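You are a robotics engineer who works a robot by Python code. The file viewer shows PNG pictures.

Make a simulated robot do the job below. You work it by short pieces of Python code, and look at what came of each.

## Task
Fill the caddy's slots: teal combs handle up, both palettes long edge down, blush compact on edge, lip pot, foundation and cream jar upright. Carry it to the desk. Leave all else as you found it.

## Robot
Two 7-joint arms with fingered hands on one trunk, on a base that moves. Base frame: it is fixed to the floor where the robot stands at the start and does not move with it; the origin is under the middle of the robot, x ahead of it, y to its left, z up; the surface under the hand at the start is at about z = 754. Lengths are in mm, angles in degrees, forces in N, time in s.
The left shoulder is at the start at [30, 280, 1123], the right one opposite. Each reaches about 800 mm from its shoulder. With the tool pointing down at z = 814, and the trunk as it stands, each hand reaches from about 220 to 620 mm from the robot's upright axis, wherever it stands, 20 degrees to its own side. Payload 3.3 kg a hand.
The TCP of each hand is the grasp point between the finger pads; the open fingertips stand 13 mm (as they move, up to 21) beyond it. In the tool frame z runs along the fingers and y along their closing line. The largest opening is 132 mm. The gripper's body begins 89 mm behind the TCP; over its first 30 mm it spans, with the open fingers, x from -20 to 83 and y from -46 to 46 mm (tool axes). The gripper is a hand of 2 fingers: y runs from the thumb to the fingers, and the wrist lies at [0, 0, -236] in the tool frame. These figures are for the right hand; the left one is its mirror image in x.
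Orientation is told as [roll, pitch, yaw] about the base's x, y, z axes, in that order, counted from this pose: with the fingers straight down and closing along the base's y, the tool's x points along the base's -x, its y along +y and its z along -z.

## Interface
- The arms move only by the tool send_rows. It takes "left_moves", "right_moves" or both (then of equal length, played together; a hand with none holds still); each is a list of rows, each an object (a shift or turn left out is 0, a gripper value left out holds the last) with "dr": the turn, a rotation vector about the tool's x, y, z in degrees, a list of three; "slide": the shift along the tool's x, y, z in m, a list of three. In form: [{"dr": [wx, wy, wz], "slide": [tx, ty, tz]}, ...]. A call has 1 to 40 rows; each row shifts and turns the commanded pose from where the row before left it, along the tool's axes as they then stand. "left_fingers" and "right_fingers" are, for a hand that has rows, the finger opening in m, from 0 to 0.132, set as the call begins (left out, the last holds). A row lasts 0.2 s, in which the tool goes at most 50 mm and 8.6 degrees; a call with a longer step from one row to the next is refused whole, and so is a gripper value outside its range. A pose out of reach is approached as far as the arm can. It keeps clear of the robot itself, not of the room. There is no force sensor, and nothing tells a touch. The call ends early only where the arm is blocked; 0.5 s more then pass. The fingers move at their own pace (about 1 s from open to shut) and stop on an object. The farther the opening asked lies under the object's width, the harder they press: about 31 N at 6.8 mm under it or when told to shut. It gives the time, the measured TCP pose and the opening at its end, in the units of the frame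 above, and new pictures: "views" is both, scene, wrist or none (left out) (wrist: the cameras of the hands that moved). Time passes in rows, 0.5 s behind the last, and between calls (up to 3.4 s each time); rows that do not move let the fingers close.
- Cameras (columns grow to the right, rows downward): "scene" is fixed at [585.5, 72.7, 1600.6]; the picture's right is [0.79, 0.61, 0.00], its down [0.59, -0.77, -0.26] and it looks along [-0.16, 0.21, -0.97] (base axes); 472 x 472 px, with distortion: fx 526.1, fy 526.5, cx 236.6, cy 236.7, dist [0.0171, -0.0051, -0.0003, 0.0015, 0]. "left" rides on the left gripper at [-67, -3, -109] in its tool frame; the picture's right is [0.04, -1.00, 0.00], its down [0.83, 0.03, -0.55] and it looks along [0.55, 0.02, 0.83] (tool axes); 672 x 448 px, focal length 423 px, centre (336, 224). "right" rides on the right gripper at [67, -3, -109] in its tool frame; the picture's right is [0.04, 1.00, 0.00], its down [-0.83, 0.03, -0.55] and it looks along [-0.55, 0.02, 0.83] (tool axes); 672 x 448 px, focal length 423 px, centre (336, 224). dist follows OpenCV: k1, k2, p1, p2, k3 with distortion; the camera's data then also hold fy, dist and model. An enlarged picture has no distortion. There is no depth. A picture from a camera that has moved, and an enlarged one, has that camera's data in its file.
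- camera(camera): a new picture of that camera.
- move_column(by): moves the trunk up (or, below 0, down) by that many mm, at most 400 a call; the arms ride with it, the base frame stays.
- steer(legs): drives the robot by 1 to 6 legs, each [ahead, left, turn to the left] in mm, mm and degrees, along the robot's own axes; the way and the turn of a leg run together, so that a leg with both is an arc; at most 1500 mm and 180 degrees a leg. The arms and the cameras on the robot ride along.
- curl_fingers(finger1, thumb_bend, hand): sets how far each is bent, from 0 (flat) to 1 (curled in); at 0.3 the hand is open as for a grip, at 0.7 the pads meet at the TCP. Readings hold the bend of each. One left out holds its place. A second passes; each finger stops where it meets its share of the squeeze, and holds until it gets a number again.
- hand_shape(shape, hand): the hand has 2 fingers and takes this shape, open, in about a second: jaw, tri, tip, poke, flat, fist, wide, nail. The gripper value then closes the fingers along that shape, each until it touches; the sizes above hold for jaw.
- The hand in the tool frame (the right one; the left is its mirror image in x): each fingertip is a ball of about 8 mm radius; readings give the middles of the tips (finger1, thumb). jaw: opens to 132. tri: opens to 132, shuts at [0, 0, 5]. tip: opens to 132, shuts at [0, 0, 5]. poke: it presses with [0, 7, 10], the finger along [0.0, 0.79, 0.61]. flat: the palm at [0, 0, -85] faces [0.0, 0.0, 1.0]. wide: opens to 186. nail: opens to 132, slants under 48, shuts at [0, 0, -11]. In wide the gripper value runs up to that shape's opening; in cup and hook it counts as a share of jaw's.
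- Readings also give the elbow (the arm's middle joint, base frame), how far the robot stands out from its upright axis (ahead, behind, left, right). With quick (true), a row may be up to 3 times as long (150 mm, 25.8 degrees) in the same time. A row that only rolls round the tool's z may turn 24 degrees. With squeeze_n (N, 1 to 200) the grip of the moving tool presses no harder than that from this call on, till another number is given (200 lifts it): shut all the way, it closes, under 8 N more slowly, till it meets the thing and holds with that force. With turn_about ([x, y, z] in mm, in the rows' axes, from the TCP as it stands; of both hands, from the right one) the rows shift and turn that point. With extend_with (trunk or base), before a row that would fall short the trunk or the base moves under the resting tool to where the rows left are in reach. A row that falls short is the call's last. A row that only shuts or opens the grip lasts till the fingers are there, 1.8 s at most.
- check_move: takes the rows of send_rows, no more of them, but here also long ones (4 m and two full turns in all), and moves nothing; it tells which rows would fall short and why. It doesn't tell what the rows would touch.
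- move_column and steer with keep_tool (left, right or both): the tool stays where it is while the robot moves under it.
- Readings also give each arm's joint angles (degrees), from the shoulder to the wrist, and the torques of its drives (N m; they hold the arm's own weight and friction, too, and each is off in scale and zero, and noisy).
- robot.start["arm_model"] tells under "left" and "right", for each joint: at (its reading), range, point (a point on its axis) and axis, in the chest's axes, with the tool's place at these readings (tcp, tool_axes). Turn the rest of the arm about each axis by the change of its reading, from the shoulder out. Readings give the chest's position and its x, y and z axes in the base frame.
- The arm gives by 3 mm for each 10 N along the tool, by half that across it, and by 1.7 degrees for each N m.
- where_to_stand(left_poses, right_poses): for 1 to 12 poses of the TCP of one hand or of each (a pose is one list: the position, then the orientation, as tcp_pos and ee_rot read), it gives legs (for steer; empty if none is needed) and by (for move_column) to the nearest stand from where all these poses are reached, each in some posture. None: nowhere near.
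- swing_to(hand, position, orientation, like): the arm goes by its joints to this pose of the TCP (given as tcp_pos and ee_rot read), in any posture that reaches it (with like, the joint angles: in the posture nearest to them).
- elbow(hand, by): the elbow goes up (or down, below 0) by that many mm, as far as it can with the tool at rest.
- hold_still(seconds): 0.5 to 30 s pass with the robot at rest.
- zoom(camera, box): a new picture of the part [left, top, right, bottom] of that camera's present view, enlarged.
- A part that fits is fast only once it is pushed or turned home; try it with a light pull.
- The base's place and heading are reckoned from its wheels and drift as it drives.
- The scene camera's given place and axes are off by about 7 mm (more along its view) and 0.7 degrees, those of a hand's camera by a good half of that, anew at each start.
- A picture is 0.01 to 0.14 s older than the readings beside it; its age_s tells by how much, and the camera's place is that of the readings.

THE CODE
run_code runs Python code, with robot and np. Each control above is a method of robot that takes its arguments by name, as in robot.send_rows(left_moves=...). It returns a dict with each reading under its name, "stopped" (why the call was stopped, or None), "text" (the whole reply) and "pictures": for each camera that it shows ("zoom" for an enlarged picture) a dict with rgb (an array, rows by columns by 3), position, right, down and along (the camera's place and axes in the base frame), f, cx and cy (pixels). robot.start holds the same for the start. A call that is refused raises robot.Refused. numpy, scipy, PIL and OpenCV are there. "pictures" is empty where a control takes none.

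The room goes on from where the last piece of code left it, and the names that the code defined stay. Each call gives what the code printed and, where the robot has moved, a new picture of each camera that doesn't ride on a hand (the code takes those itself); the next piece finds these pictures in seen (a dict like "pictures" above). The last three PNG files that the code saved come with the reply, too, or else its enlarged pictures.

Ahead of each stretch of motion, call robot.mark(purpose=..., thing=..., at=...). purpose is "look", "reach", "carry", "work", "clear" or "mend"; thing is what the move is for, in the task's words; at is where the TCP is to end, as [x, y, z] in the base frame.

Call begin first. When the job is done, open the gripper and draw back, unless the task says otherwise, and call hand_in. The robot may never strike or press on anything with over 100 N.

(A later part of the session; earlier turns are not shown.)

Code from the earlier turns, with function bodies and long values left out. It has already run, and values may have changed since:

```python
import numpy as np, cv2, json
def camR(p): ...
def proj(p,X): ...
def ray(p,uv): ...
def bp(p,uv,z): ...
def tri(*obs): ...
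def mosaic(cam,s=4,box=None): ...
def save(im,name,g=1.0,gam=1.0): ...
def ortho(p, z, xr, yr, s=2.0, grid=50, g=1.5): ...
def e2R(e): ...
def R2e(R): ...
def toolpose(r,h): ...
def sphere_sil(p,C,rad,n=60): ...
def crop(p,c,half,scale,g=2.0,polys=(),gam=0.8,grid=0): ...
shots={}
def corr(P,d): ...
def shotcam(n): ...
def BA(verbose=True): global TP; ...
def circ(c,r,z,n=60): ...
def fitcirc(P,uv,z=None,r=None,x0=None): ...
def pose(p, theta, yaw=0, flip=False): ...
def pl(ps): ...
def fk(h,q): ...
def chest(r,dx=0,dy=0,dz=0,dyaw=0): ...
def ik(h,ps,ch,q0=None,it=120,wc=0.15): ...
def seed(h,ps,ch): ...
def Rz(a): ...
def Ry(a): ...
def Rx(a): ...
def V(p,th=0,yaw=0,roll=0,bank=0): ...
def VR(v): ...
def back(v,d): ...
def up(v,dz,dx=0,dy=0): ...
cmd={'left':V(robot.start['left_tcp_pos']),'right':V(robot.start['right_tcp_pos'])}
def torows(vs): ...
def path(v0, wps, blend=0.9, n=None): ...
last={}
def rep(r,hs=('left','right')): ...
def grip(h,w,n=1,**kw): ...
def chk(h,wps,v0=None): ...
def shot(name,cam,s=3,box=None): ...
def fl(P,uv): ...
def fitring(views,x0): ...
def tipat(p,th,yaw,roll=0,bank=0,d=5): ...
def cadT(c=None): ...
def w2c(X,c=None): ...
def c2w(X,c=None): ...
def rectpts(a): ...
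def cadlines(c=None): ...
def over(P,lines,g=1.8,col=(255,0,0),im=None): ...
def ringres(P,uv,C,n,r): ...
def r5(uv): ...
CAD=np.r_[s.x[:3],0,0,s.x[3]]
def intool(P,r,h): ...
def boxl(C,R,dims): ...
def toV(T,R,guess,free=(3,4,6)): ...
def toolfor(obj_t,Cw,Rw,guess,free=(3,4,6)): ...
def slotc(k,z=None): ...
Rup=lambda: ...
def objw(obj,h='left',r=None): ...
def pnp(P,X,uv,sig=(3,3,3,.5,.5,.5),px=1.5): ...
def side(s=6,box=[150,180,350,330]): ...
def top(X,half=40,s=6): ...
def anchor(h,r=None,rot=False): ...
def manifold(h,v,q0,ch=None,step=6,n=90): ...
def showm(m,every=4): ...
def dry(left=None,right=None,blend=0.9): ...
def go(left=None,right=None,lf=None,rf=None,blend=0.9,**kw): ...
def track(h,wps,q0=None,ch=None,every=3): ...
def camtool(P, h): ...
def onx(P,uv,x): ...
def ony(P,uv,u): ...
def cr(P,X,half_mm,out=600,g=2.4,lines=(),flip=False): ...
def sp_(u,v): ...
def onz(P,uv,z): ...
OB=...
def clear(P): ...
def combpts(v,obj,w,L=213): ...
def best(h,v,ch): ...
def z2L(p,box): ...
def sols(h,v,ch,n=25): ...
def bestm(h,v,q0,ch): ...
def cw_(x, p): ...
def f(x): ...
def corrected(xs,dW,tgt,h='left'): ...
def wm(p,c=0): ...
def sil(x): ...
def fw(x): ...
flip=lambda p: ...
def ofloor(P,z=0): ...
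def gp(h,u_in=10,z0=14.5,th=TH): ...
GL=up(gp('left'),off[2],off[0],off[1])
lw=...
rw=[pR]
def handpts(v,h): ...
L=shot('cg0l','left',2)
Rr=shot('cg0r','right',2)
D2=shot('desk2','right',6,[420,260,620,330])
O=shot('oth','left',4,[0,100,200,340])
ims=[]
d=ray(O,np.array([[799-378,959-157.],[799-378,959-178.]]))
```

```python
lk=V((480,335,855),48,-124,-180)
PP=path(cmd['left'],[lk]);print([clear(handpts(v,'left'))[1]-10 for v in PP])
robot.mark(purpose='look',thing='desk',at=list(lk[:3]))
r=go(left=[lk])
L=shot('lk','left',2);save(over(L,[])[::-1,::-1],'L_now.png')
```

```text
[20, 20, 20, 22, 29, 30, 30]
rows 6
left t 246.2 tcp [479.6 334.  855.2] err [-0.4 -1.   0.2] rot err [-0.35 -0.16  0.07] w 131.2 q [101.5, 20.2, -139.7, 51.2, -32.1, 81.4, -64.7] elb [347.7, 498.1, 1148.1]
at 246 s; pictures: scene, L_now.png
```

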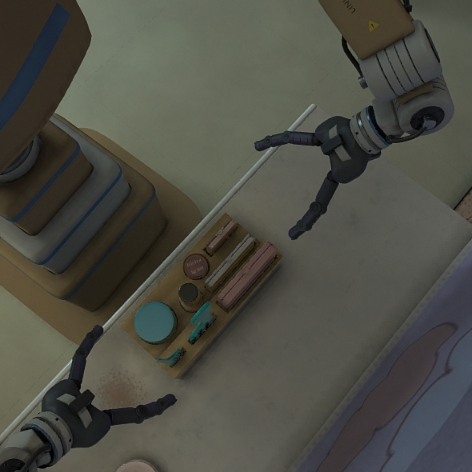

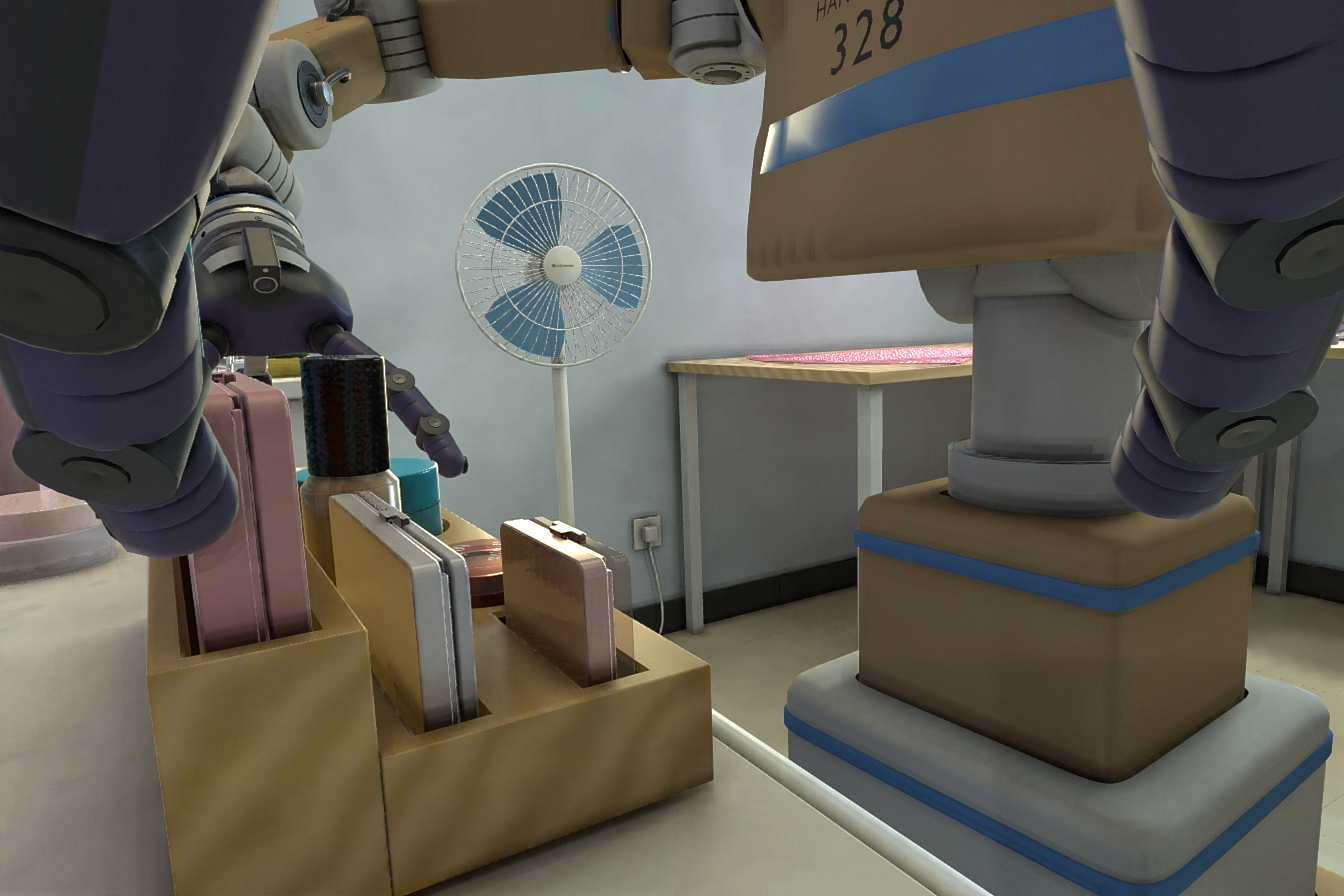

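```python
O=shot('oth2','left',6,[170,220,350,310]);save(over(O,[])[::-1,::-1],'o.png')
O2=shot('oth3','left',6,[0,130,110,330]);save(over(O2,[])[::-1,::-1],'z1.png')
fl_=lambda p:np.array([1343,895])-np.array(p,float)
print(onz(L,fl_([[695,633],[1275,595],[800,600],[1330,602]]),0).round(0));print(onz(L,fl_([[667,363],[868,373],[970,367],[750,358],[900,364]]),763).round(0),L['position'])
```

```text
[[ -810. -1411.     0.]
 [-2307.  -517.     0.]
 [-1228. -1420.     0.]
 [-2349.  -394.     0.]]
[[ -781. -1458.   763.]
 [ -697.  -671.   763.]
 [ -911.  -596.   763.]
 [-1039. -1412.   763.]
 [ -946.  -800.   763.]] [550.87033025 433.15788676 874.76721468]
at 246 s; pictures: o.png, z1.png
```

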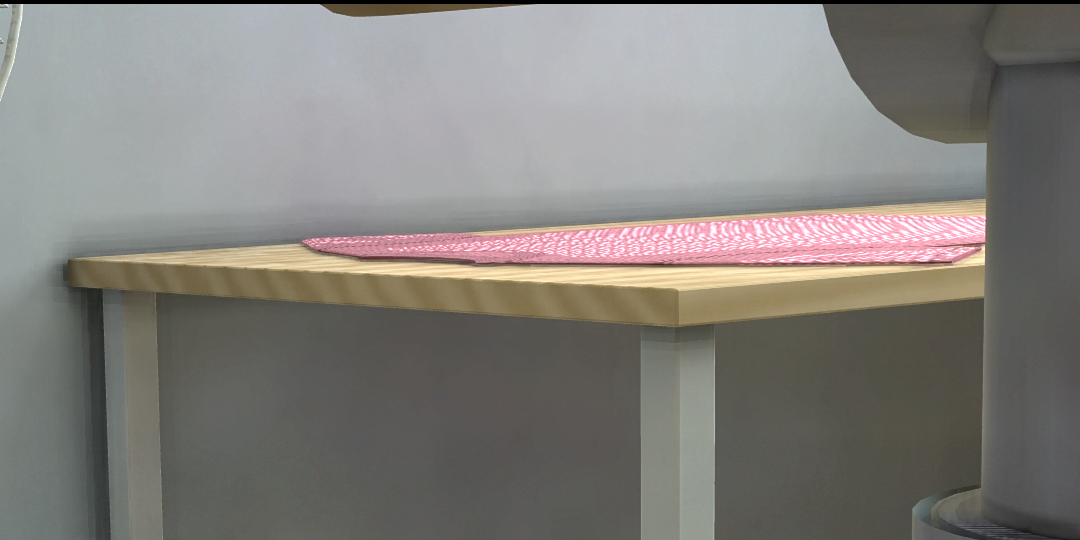

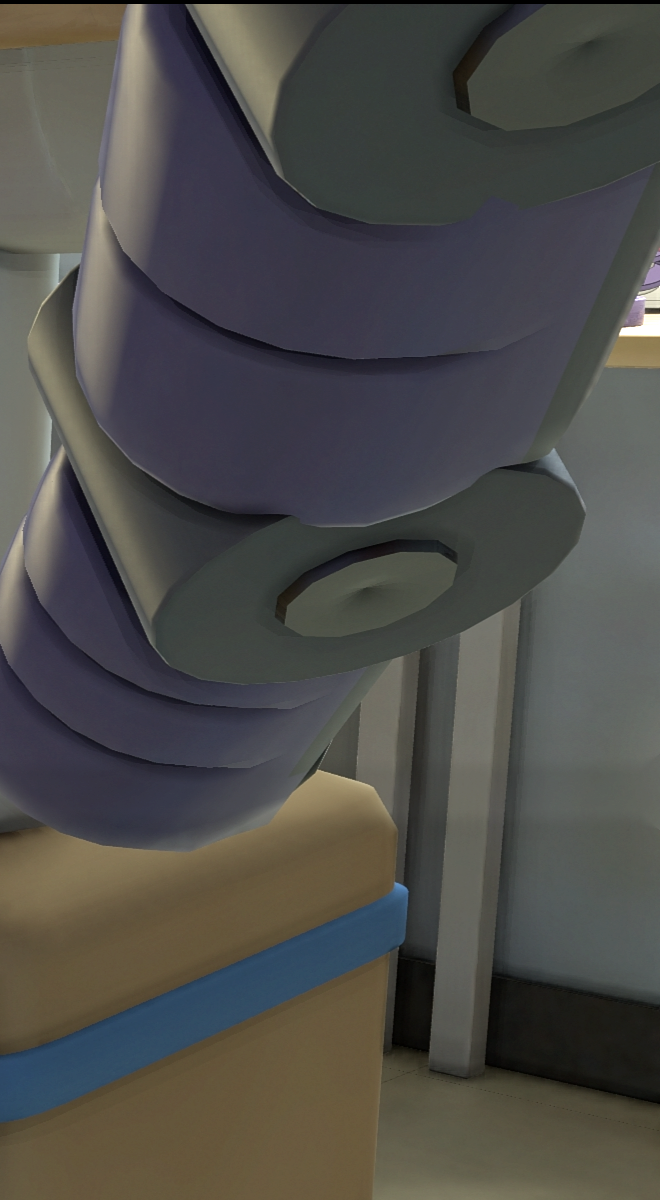

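```python
for lk2 in [V((455,400,880),38,-160,-180),V((450,420,880),34,-160,-180),V((430,420,880),34,-155,-180)]:
    ok=dry(left=[lk2]);print(lk2,ok)
    if ok:break
if ok:
    robot.mark(purpose='look',thing='desk',at=list(lk2[:3]))
    r=go(left=[lk2])
    L=shot('lk2','left',2);save(over(L,[])[::-1,::-1],'L_now.png')
```

```text
7 left hand would fall short: row 3, 4, 5, 6, 7 (row 3: joint 3 at its end (1 is at the shoulder); short by 15.0 mm and 7.0 degrees; the last pose is in reach with the trunk moved by 100.0 mm; with extend_with the robot looks for a place from which the rows are in reach)
left fingertips at the last pose, as now bent (base frame): [[428.0, 468.0, 875.0], [479.0, 328.0, 876.0]]
[ 455.  400.  880.   38. -160. -180.    0.] False
7 left hand would fall short: row 2, 3, 4, 5, 6, 7 (row 2: joint 3 at its end (1 is at the shoulder); short by 3.0 mm and 1.0 degrees; the last pose is in reach with the trunk moved by 150.0 mm; with extend_with the robot looks for a place from which the rows are in reach)
left fingertips at the last pose, as now bent (base frame): [[423.0, 488.0, 875.0], [474.0, 348.0, 876.0]]
[ 450.  420.  880.   34. -160. -180.    0.] False
7 left hand would fall short: row 3, 4, 5, 6 (row 3: joint 3 at its end (1 is at the shoulder); short by 17.0 mm and 6.0 degrees; the last pose is in reach with the trunk moved by 100.0 mm; with extend_with the robot looks for a place from which the rows are in reach)
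left fingertips at the last pose, as now bent (base frame): [[397.0, 485.0, 875.0], [460.0, 350.0, 876.0]]
[ 430.  420.  880.   34. -155. -180.    0.] False
at 246 s; pictures: scene
```

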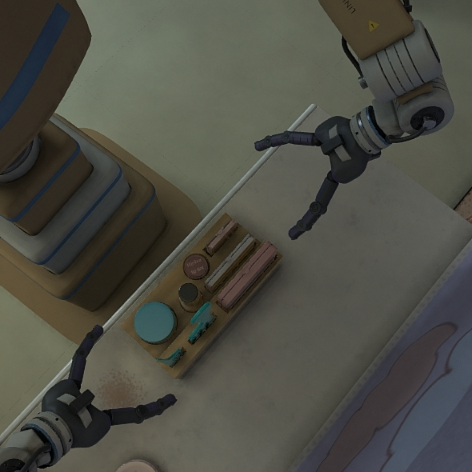

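```python
for lk2 in [V((440,370,880),52,-128,-125),V((420,370,870),50,-130,-125),V((400,380,860),45,-135,-135),V((380,380,850),40,-150,-165)]:
    R=VR(lk2);a=R@np.array([0.55,0.02,0.83]);c=lk2[:3]+R@np.array([-67,-3,-109])
    ok=dry(left=[lk2]);PP=path(cmd['left'],[lk2])
    print(lk2,ok,'az',np.degrees(np.arctan2(a[1],a[0])).round(),'el',np.degrees(np.arcsin(a[2])).round(),c.round(),min(clear(handpts(v,'left'))[1]-10 for v in PP),min(handpts(v,'left')[:,2].min() for v in PP)-765)
```

```text
[ 440.  370.  880.   52. -128. -125.    0.] True az -157.0 el -16.0 [551. 420. 919.] 29 64.1546467627112
[ 420.  370.  870.   50. -130. -125.    0.] True az -159.0 el -18.0 [532. 415. 913.] 28 55.35055345337946
[ 400.  380.  860.   45. -135. -135.    0.] True az -160.0 el -19.0 [512. 422. 905.] 29 54.464466094067234
[ 380.  380.  850.   40. -150. -165.    0.] True az -160.0 el -17.0 [493. 422. 892.] 30 68.85871780903778
at 246 s; pictures: scene
```

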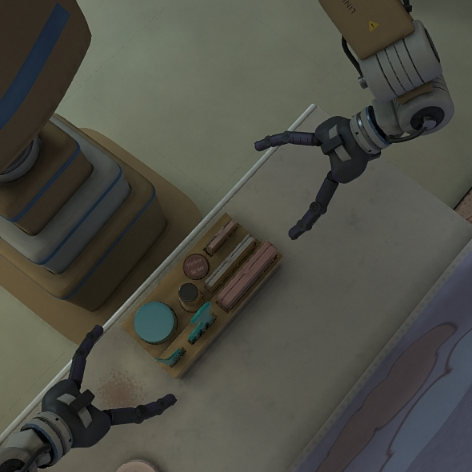

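```python
lk2=V((380,390,850),41,-154,-160)
robot.mark(purpose='look',thing='desk',at=list(lk2[:3]))
r=go(left=[lk2])
L=shot('lk2','left',2);save(over(L,[])[::-1,::-1],'L_now.png')
```

```text
rows 8
left t 248.1 tcp [380.2 389.8 848.7] err [ 0.2 -0.2 -1.3] rot err [-0.27 -0.06 -0.14] w 131.2 q [113.7, 19.2, -147.1, 75.6, -54.6, 70.8, -123.8] elb [338.8, 497.0, 1197.7]
at 248 s; pictures: scene, L_now.png
```

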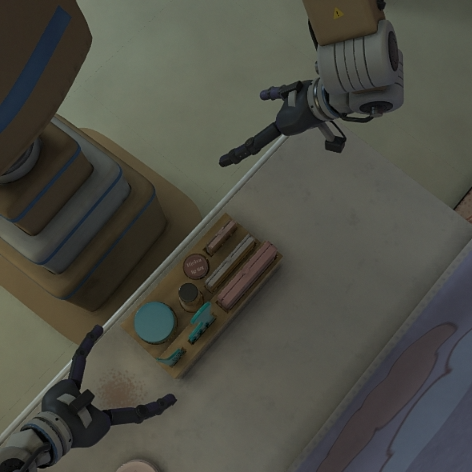

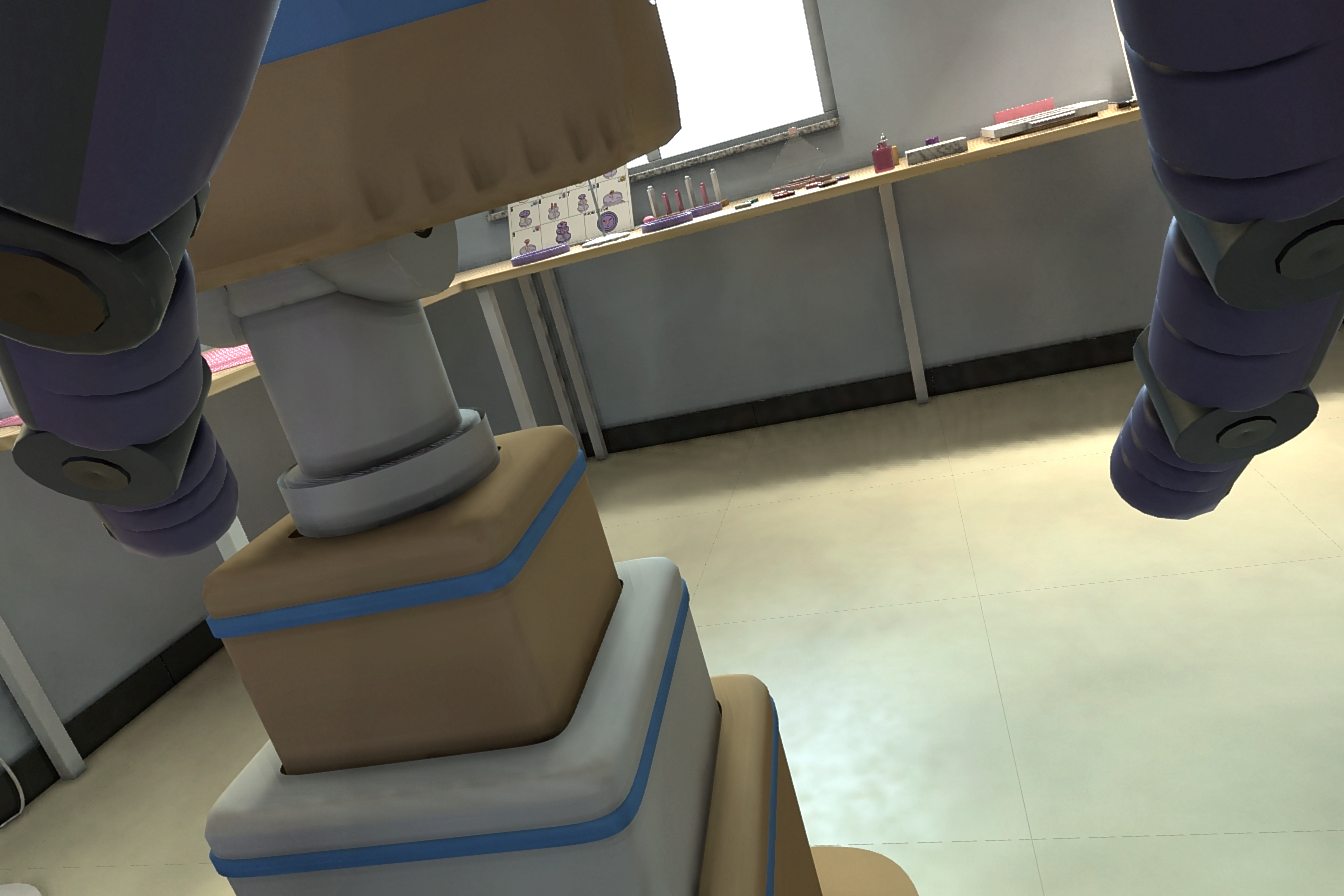

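```python
L0_=shotcam('cg0l');R0_=shotcam('cg0r')
Xl=c2w(np.array([[119.4,243.6,60.3],[82.2,243.6,60.3],[82.2,243.6,32.2],[0,243.6,32.2],[0,243.6,1.2],[119.4,243.6,1.2]]))
P_,d_,e_=pnp(L0_,Xl,fl_([[342,390],[561,384],[571,534],[1014,518],[1006,676],[376,705]]),sig=(5,5,5,.2,.2,.3));dWl=P_['position']-L0_['position'];print(d_,e_,dWl.round(1))
Xr=c2w(np.array([[119.4,0.2,60.3],[82.2,0.2,60.3],[82.2,0.2,32.2],[0,0.2,32.2],[0,0.2,1.2],[119.4,0.2,1.2]]))
P_,d_,e_=pnp(R0_,Xr,fl_([[1019,383],[805,379],[795,526],[354,515],[360,671],[987,693]]),sig=(5,5,5,.2,.2,.3));dWr=P_['position']-R0_['position'];print(d_,e_,dWr.round(1))
GL=gp('left');GL[:3]-=dWl;GR=gp('right');GR[:3]-=dWr;print(GL,GR)
pL=back(GL,34)
lw=[V((470,340,850),46,-112,-178),back(GL,62),pL]
PP=path(cmd['left'],lw);print([clear(handpts(v,'left'))[1]-10 for v in PP]);print(dry(left=lw+[GL]))
```

```text
[ 0.46  0.28  2.93 -0.03 -0.17  0.03] [-1.2 -0.3  3.1  1.2  4.3 -2.9 -0.5 -1.2 -0.7  0.6 -0.9  1.5] [ 0.1 -3.  -0.3]
[ 1.21 -0.41 -1.86 -0.04  0.08  0.07] [ 0.3 -0.  -1.   1.9 -2.2 -3.8  1.7 -0.7 -0.6  0.6  2.2  0.3] [-1.3 -1.8 -0. ]
[ 484.22957734  258.65417471  773.01335527   45.          -94.4985593
 -180.            0.        ] [467.59465165  27.56456588 772.77213987  45.          85.5014407
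   0.           0.        ]
[72, 68, 57, 48, 45, 45, 48, 44, 44, 44, 35, 27, 17, 12]
True
at 248 s; pictures: scene
```

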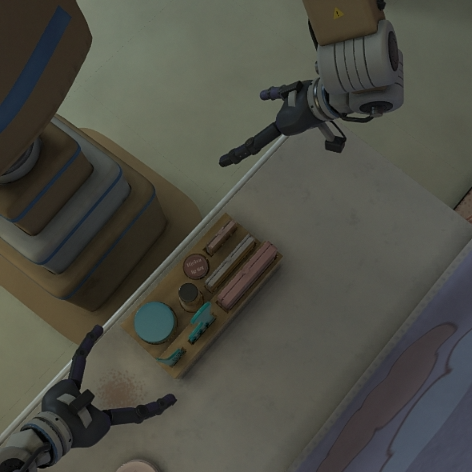

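```python
anchor('right')
robot.mark(purpose='reach',thing='caddy',at=list(GL[:3]))
r=go(left=lw,right=[back(GR,34)])
L=shot('cg1l','left',2);Rr=shot('cg1r','right',2)
def shifted(ls,d): return [l-d for l in ls]
save(over(L,shifted(cadlines(),dWl))[::-1,::-1],'L_now.png');save(over(Rr,shifted(cadlines(),dWr))[::-1,::-1],'R_now.png')
for h,d in(('left',dWl),('right',dWr)):
    T,R=toolpose(r,h);print(h,w2c(T+d+np.array(r[h+'_fingertips'])@R.T).round(1))
```

```text
rows 13
left t 251.5 tcp [486.8 281.2 795.8] err [ 0.7 -1.4 -1.3] rot err [-0.19  0.16  0.06] w 131.2 q [77.4, 37.8, -85.0, 75.4, -57.6, 27.5, -54.3] elb [305.6, 571.4, 1058.4]
right t 251.5 tcp [465.3   5.8 796.8] err [-0.4  2.2 -0. ] rot err [-0.1   0.01 -0.  ] w 131.0 q [94.7, 43.2, -119.4, 97.4, -22.2, 20.1, -25.6] elb [297.7, -323.3, 1115.0]
left [[-13.9 255.9  37.3]
 [136.6 257.6  37.5]]
right [[-15.3 -12.4  38.6]
 [134.6 -12.8  39.3]]
at 252 s; pictures: scene, L_now.png, R_now.png
```

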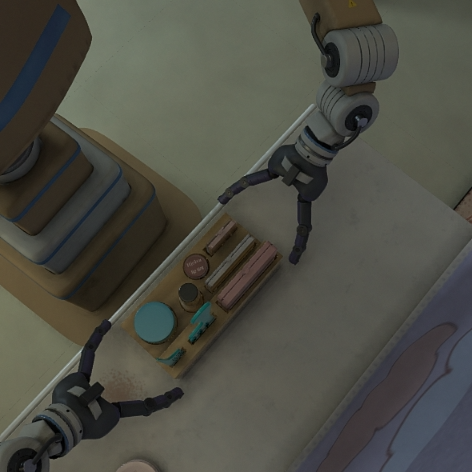

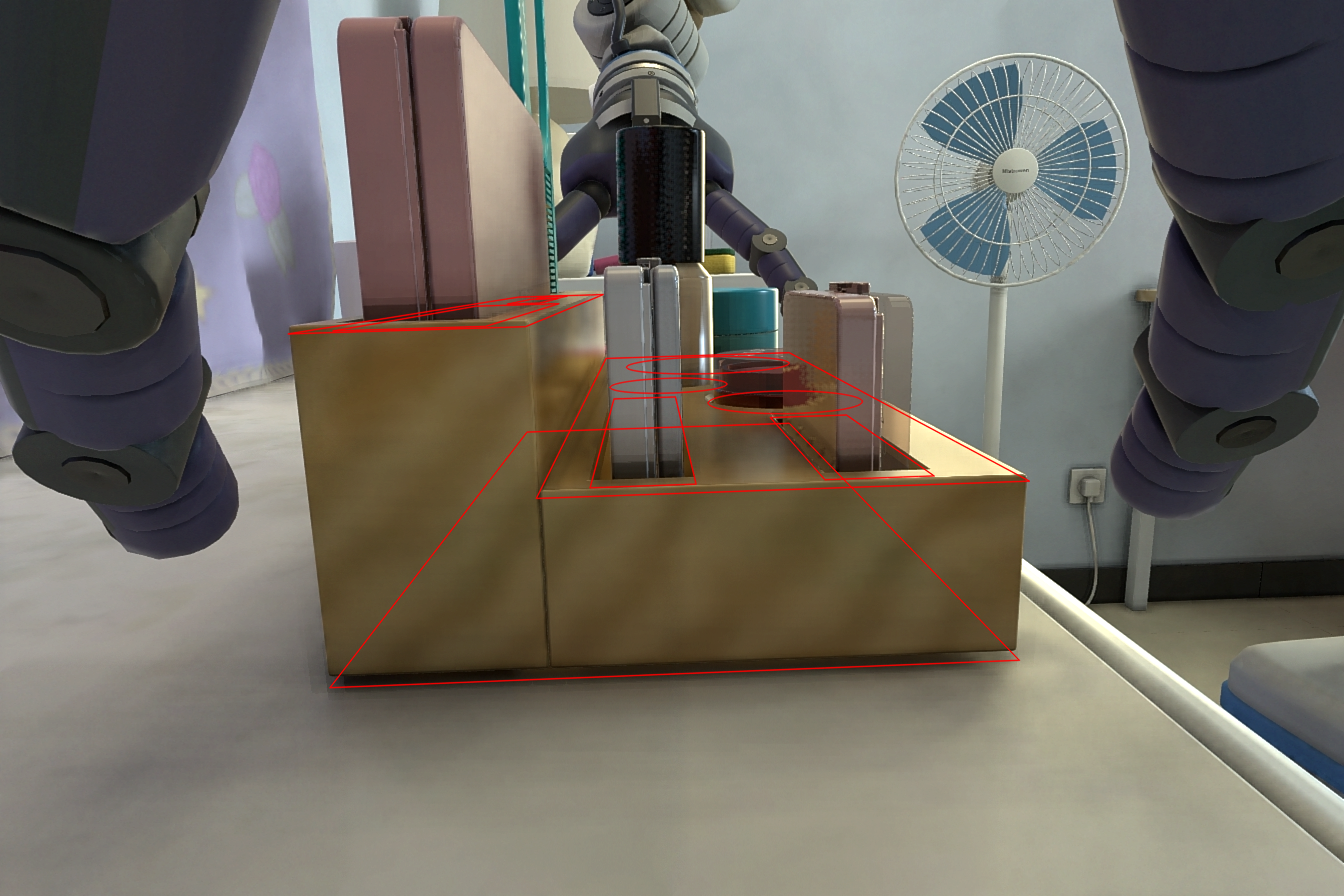

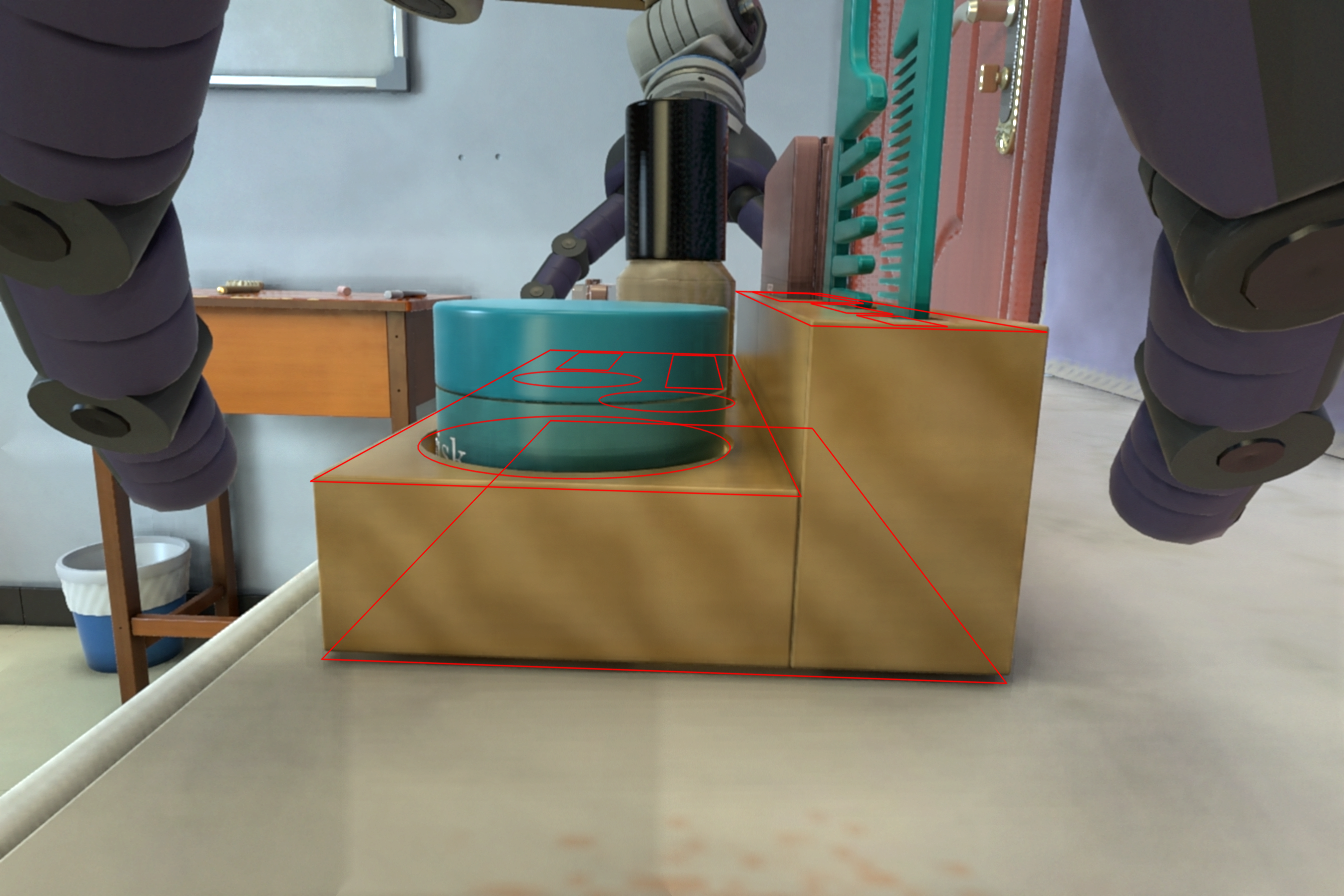

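```python
Rc=Rz(CAD[5])
GL2=GL.copy();GL2[:3]+=Rc@np.array([-1.3,2.0,1.5]);GR2=GR.copy();GR2[:3]+=Rc@np.array([0,-2.4,0])
r=go(left=[(GL2,10)],right=[(GR2,10)],blend=0.7)
L=shot('cg2l','left',2);Rr=shot('cg2r','right',2)
save(over(L,shifted(cadlines(),dWl))[::-1,::-1],'L_now.png');save(over(Rr,shifted(cadlines(),dWr))[::-1,::-1],'R_now.png')
for h,d in(('left',dWl),('right',dWr)):
    T,R=toolpose(r,h);print(h,w2c(T+d+np.array(r[h+'_fingertips'])@R.T).round(1))
tqL=np.array(r['left_joint torques']);tqR=np.array(r['right_joint torques'])
S=top(c2w(np.array([60,122,20.])),120,4);save(over(S,[]),'S_now.png')
```

```text
rows 5
left t 253.0 tcp [483.9 259.6 773. ] err [ 0.8 -1.1 -1.5] rot err [-0.19  0.16  0.06] w 131.2 q [74.6, 34.6, -85.3, 74.2, -54.9, 24.9, -53.9] elb [307.3, 559.5, 1045.8]
right t 253.0 tcp [467.   26.1 773.1] err [-0.4  0.9  0.3] rot err [-0.1   0.01 -0.  ] w 131.0 q [90.4, 38.8, -118.7, 94.1, -20.2, 17.9, -25.7] elb [311.0, -308.8, 1098.8]
left [[-15.1 234.1  14.5]
 [135.4 235.9  14.7]]
right [[-15.2   8.   14.9]
 [134.7   7.6  15.6]]
at 253 s; pictures: scene, L_now.png, R_now.png, S_now.png
```

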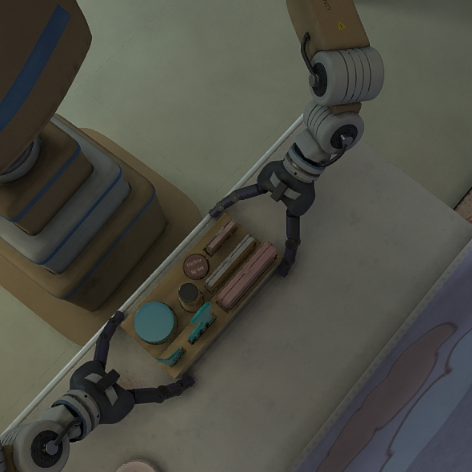

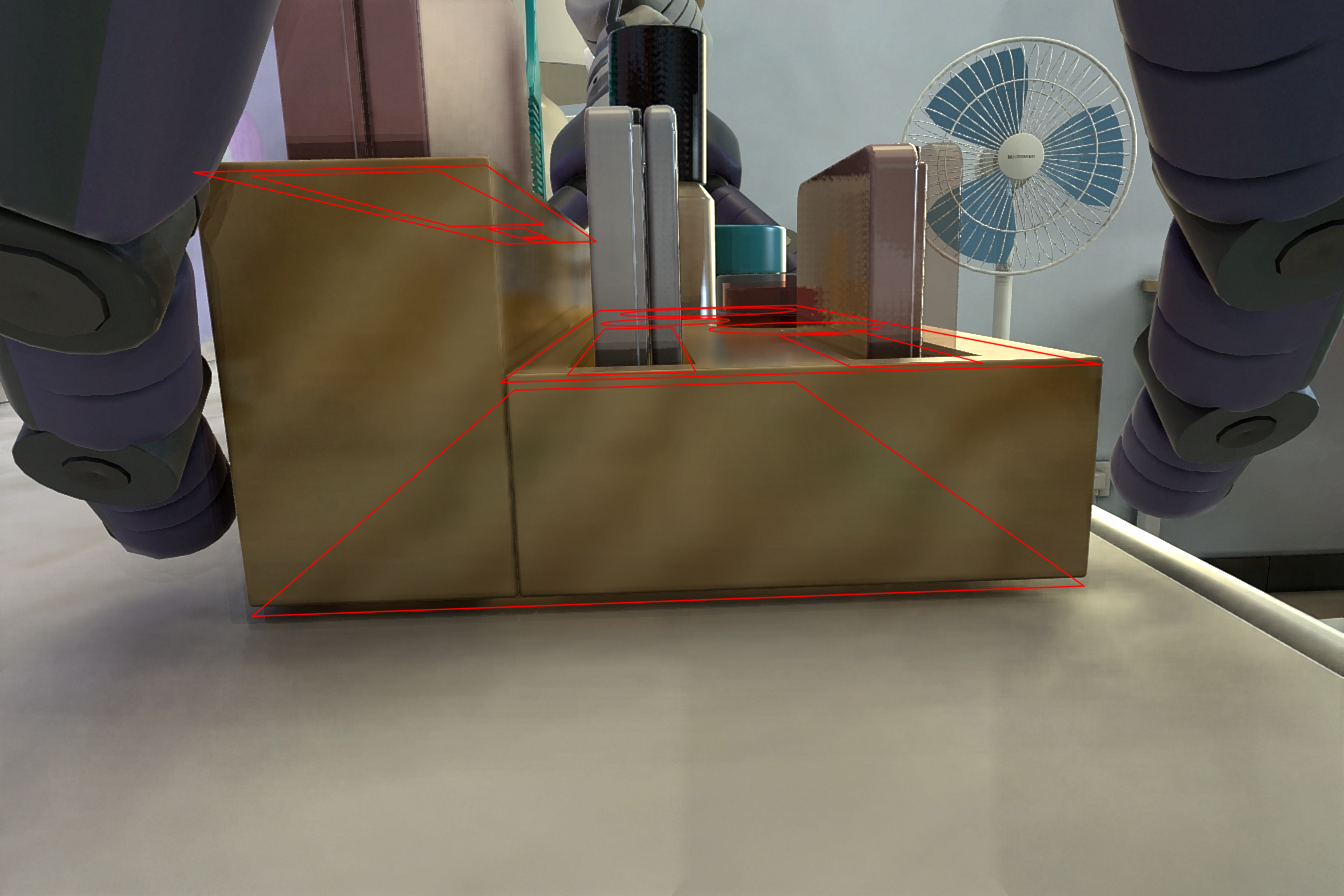

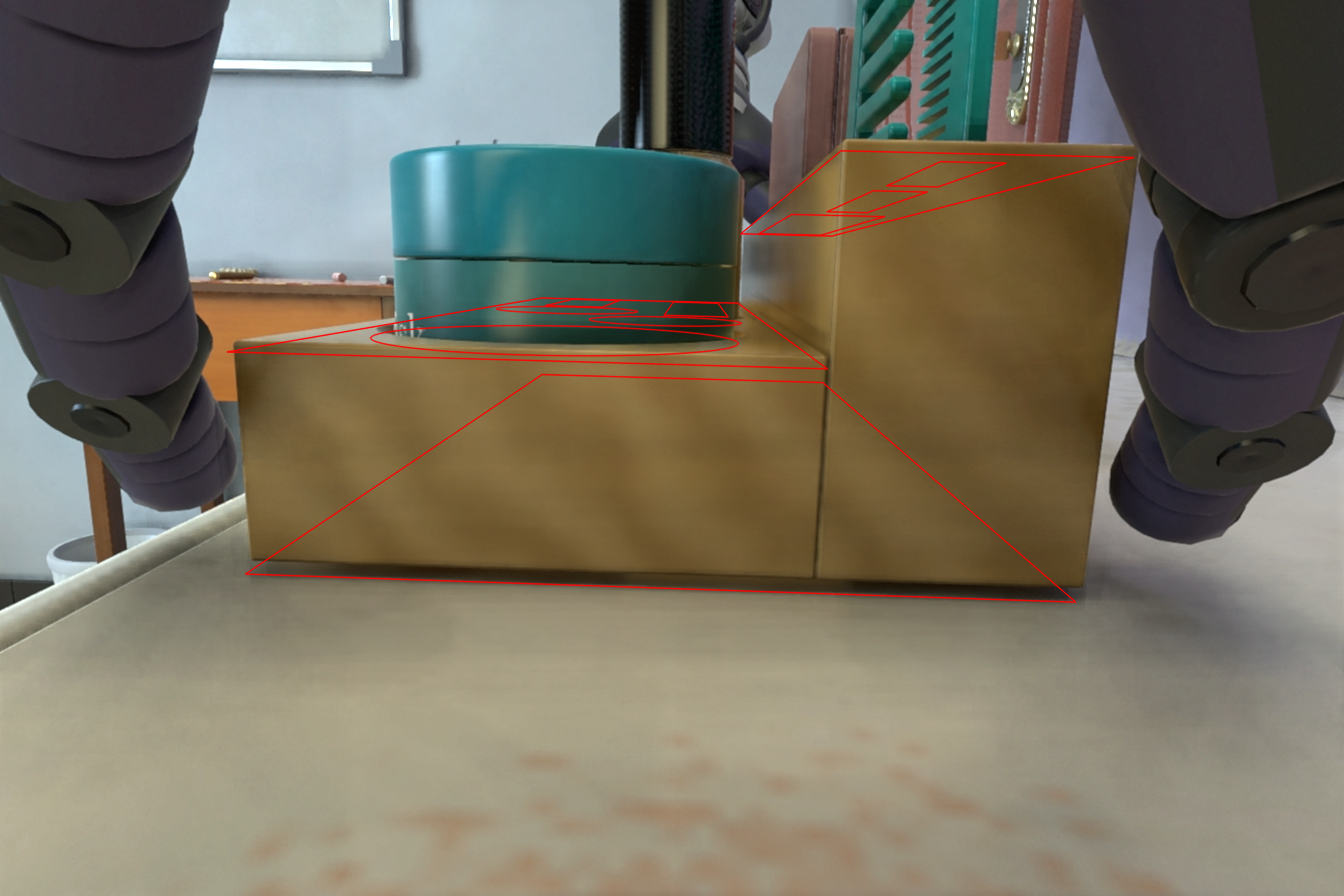

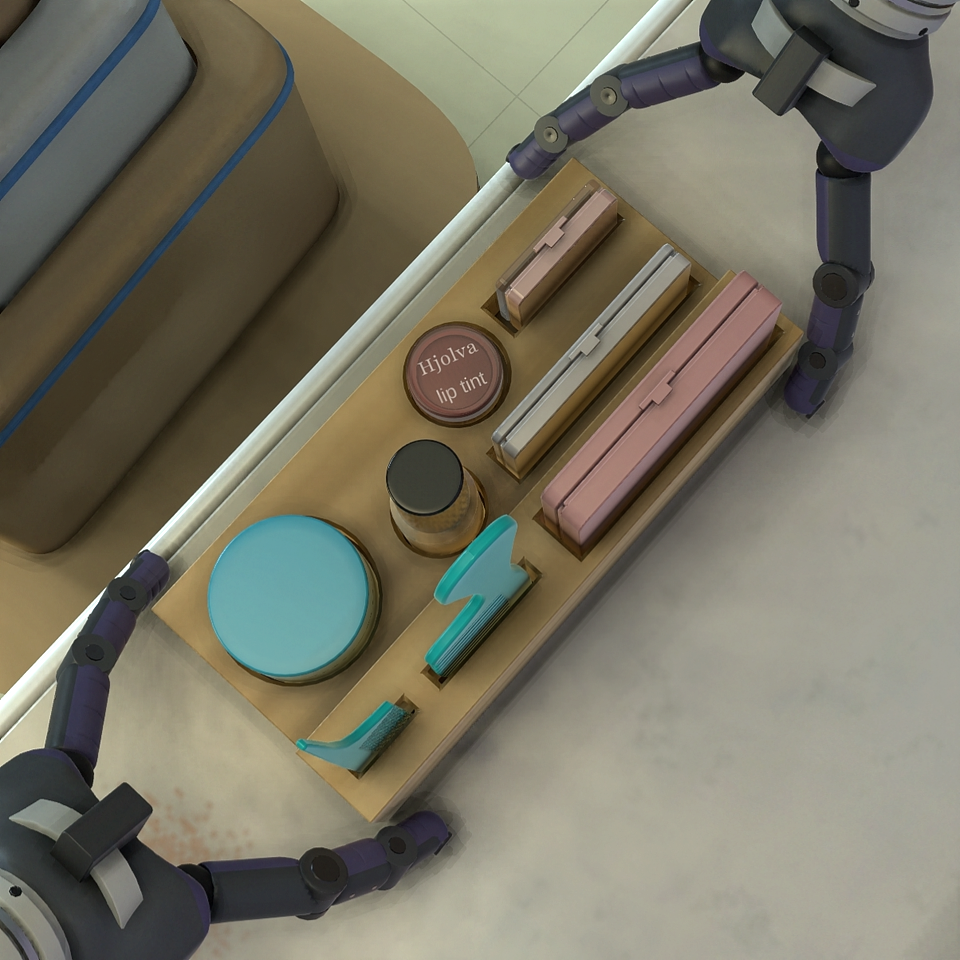

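```python
z0=[{'dr':[0,0,0],'slide':[0,0,0]}]*3
r=robot.send_rows(left_moves=z0,right_moves=z0,left_fingers=0.0,right_fingers=0.0,squeeze_n=200);last['r']=r;rep(r)
for h,d in(('left',dWl),('right',dWr)):
    T,R=toolpose(r,h);print(h,r[h+'_fingertips'],r[h+'_bend'],w2c(T+d+np.array(r[h+'_fingertips'])@R.T).round(1))
print((np.array(r['left_joint torques'])-tqL).round(1),(np.array(r['right_joint torques'])-tqR).round(1))
L=shot('cg3l','left',2);Rr=shot('cg3r','right',2)
save(over(L,[])[::-1,::-1],'L_now.png');save(over(Rr,[])[::-1,::-1],'R_now.png')
S=top(c2w(np.array([60,122,20.])),120,4);save(over(S,[]),'S_now.png')
```

```text
left t 254.6 tcp [484.9 259.5 772.5] err [ 1.8 -1.2 -2. ] rot err [-0.07  0.36 -0.26] w 112.8 q [74.8, 34.4, -85.4, 73.8, -55.0, 25.2, -54.0] elb [313.6, 558.6, 1046.6]
right t 254.6 tcp [467.3  25.8 773.5] err [-0.1  0.6  0.7] rot err [-0.11 -0.06 -0.07] w 114.1 q [90.5, 39.0, -118.7, 94.4, -20.1, 17.7, -25.6] elb [309.8, -308.8, 1098.7]
left [[-0.9, 62.9, 5.1], [0.2, -66.4, 4.7]] [0.37, 0.35] [[ -2.6 235.3  13.7]
 [126.7 234.3  13.9]]
right [[-0.2, 64.7, 6.1], [0.7, -65.4, 4.7]] [0.36, 0.36] [[ -5.1   9.2  14.5]
 [125.    7.4  15. ]]
[ 0.2 -0.3 -1.3  0.4 -0.7  0.4 -0. ] [-1.3  0.4 -1.   0.9 -0.2  0.1 -0. ]
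at 255 s; pictures: scene, L_now.png, R_now.png, S_now.png
```

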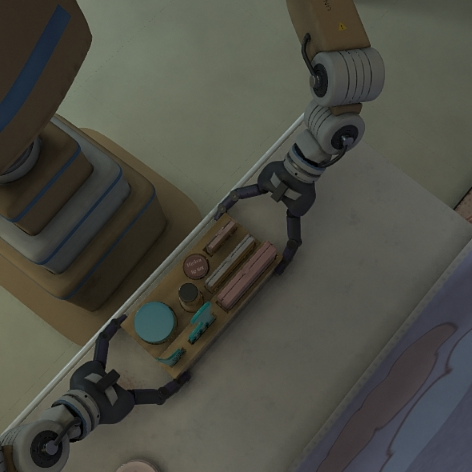

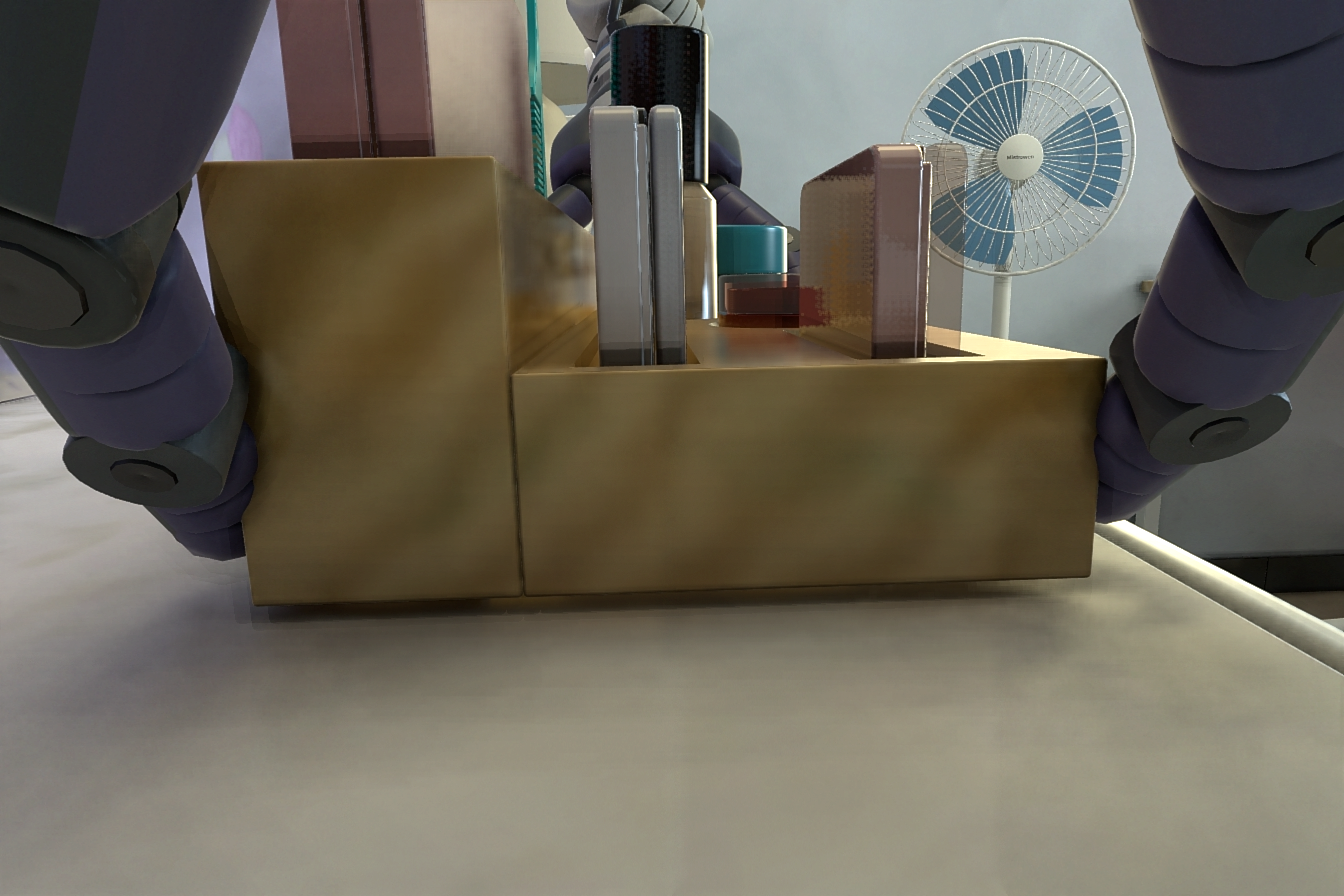

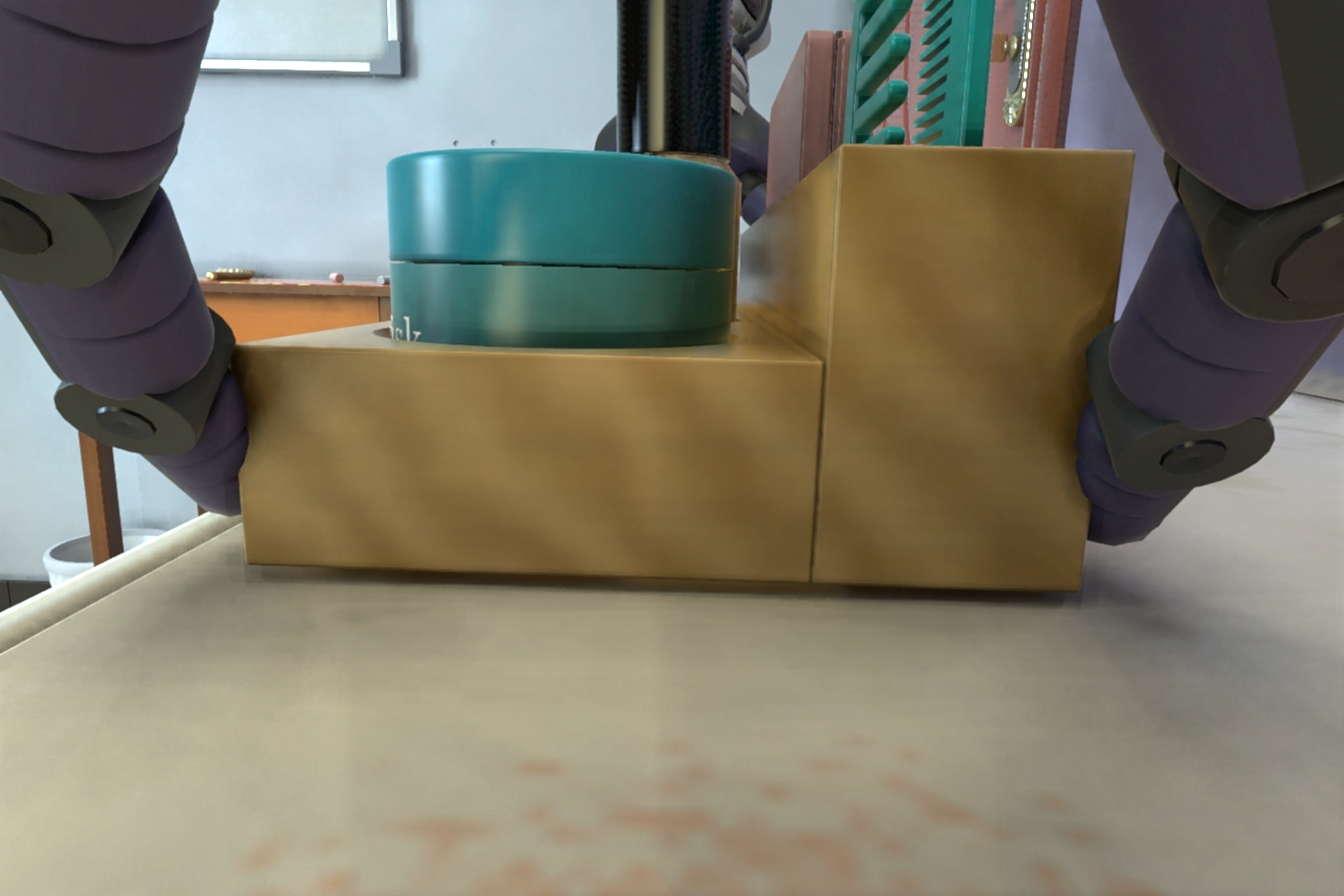

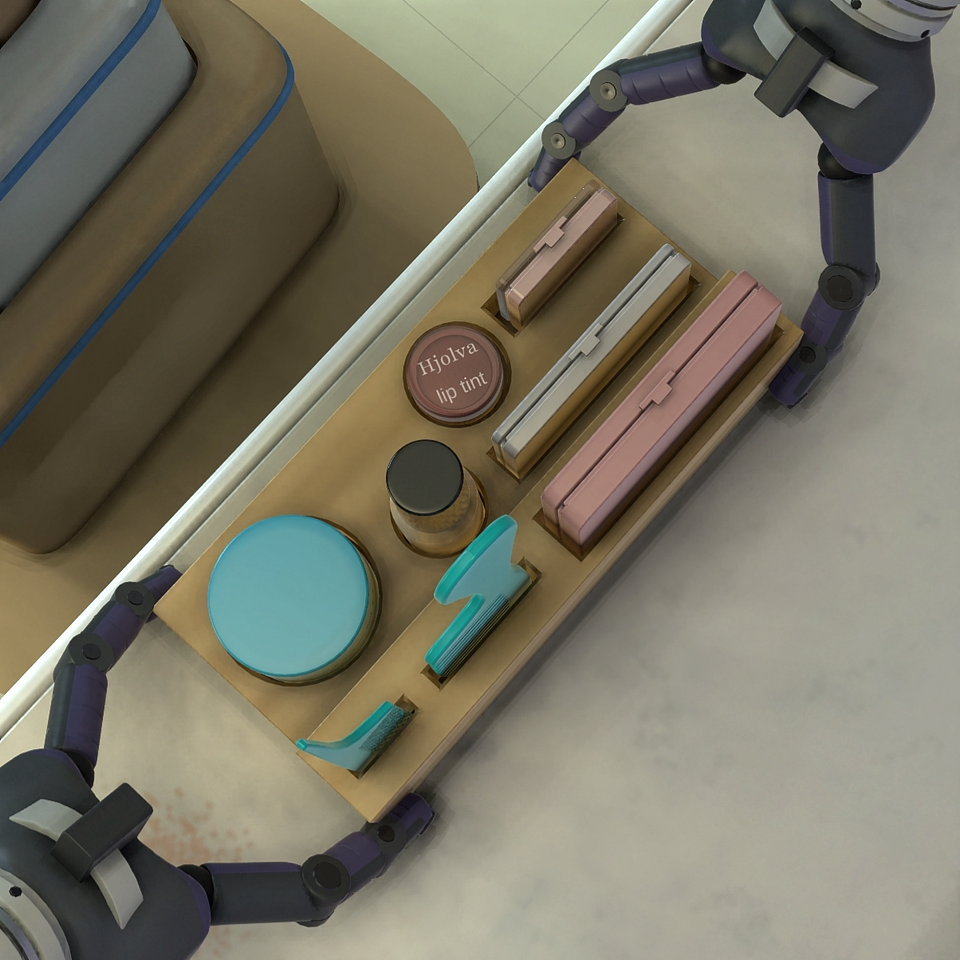

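```python
ref=dict(left=shot('cref_l','left',3,[90,130,600,400]),right=shot('cref_r','right',3,[90,130,600,400]))
robot.mark(purpose='carry',thing='caddy',at=list(up(GL2,75)[:3]))
r=go(left=[(up(GL2,15),5),(up(GL2,75),12)],right=[(up(GR2,15),5),(up(GR2,75),12)])
print((np.array(r['left_joint torques'])-tqL).round(1),(np.array(r['right_joint torques'])-tqR).round(1))
L=shot('cg4l','left',2);Rr=shot('cg4r','right',2)
save(over(L,[])[::-1,::-1],'L_now.png');save(over(Rr,[])[::-1,::-1],'R_now.png')
```

```text
rows 10
left t 256.9 tcp [484.4 259.5 848.3] err [ 1.3 -1.2 -1.2] rot err [-0.07  0.36 -0.16] w 112.8 q [81.2, 37.5, -81.1, 81.5, -61.2, 25.6, -46.9] elb [310.2, 573.3, 1081.3]
right t 256.9 tcp [466.9  25.  848.1] err [-0.5 -0.2  0.3] rot err [-0.3  -0.05 -0.07] w 113.9 q [99.1, 42.5, -114.8, 101.4, -27.3, 19.1, -19.9] elb [300.6, -319.6, 1141.4]
[ 3.3  0.7  1.8 -0.6  0.7  0.3 -0.1] [ 1.1  0.8  1.5 -0.3  0.6  0.3 -0. ]
at 257 s; pictures: scene, L_now.png, R_now.png
```

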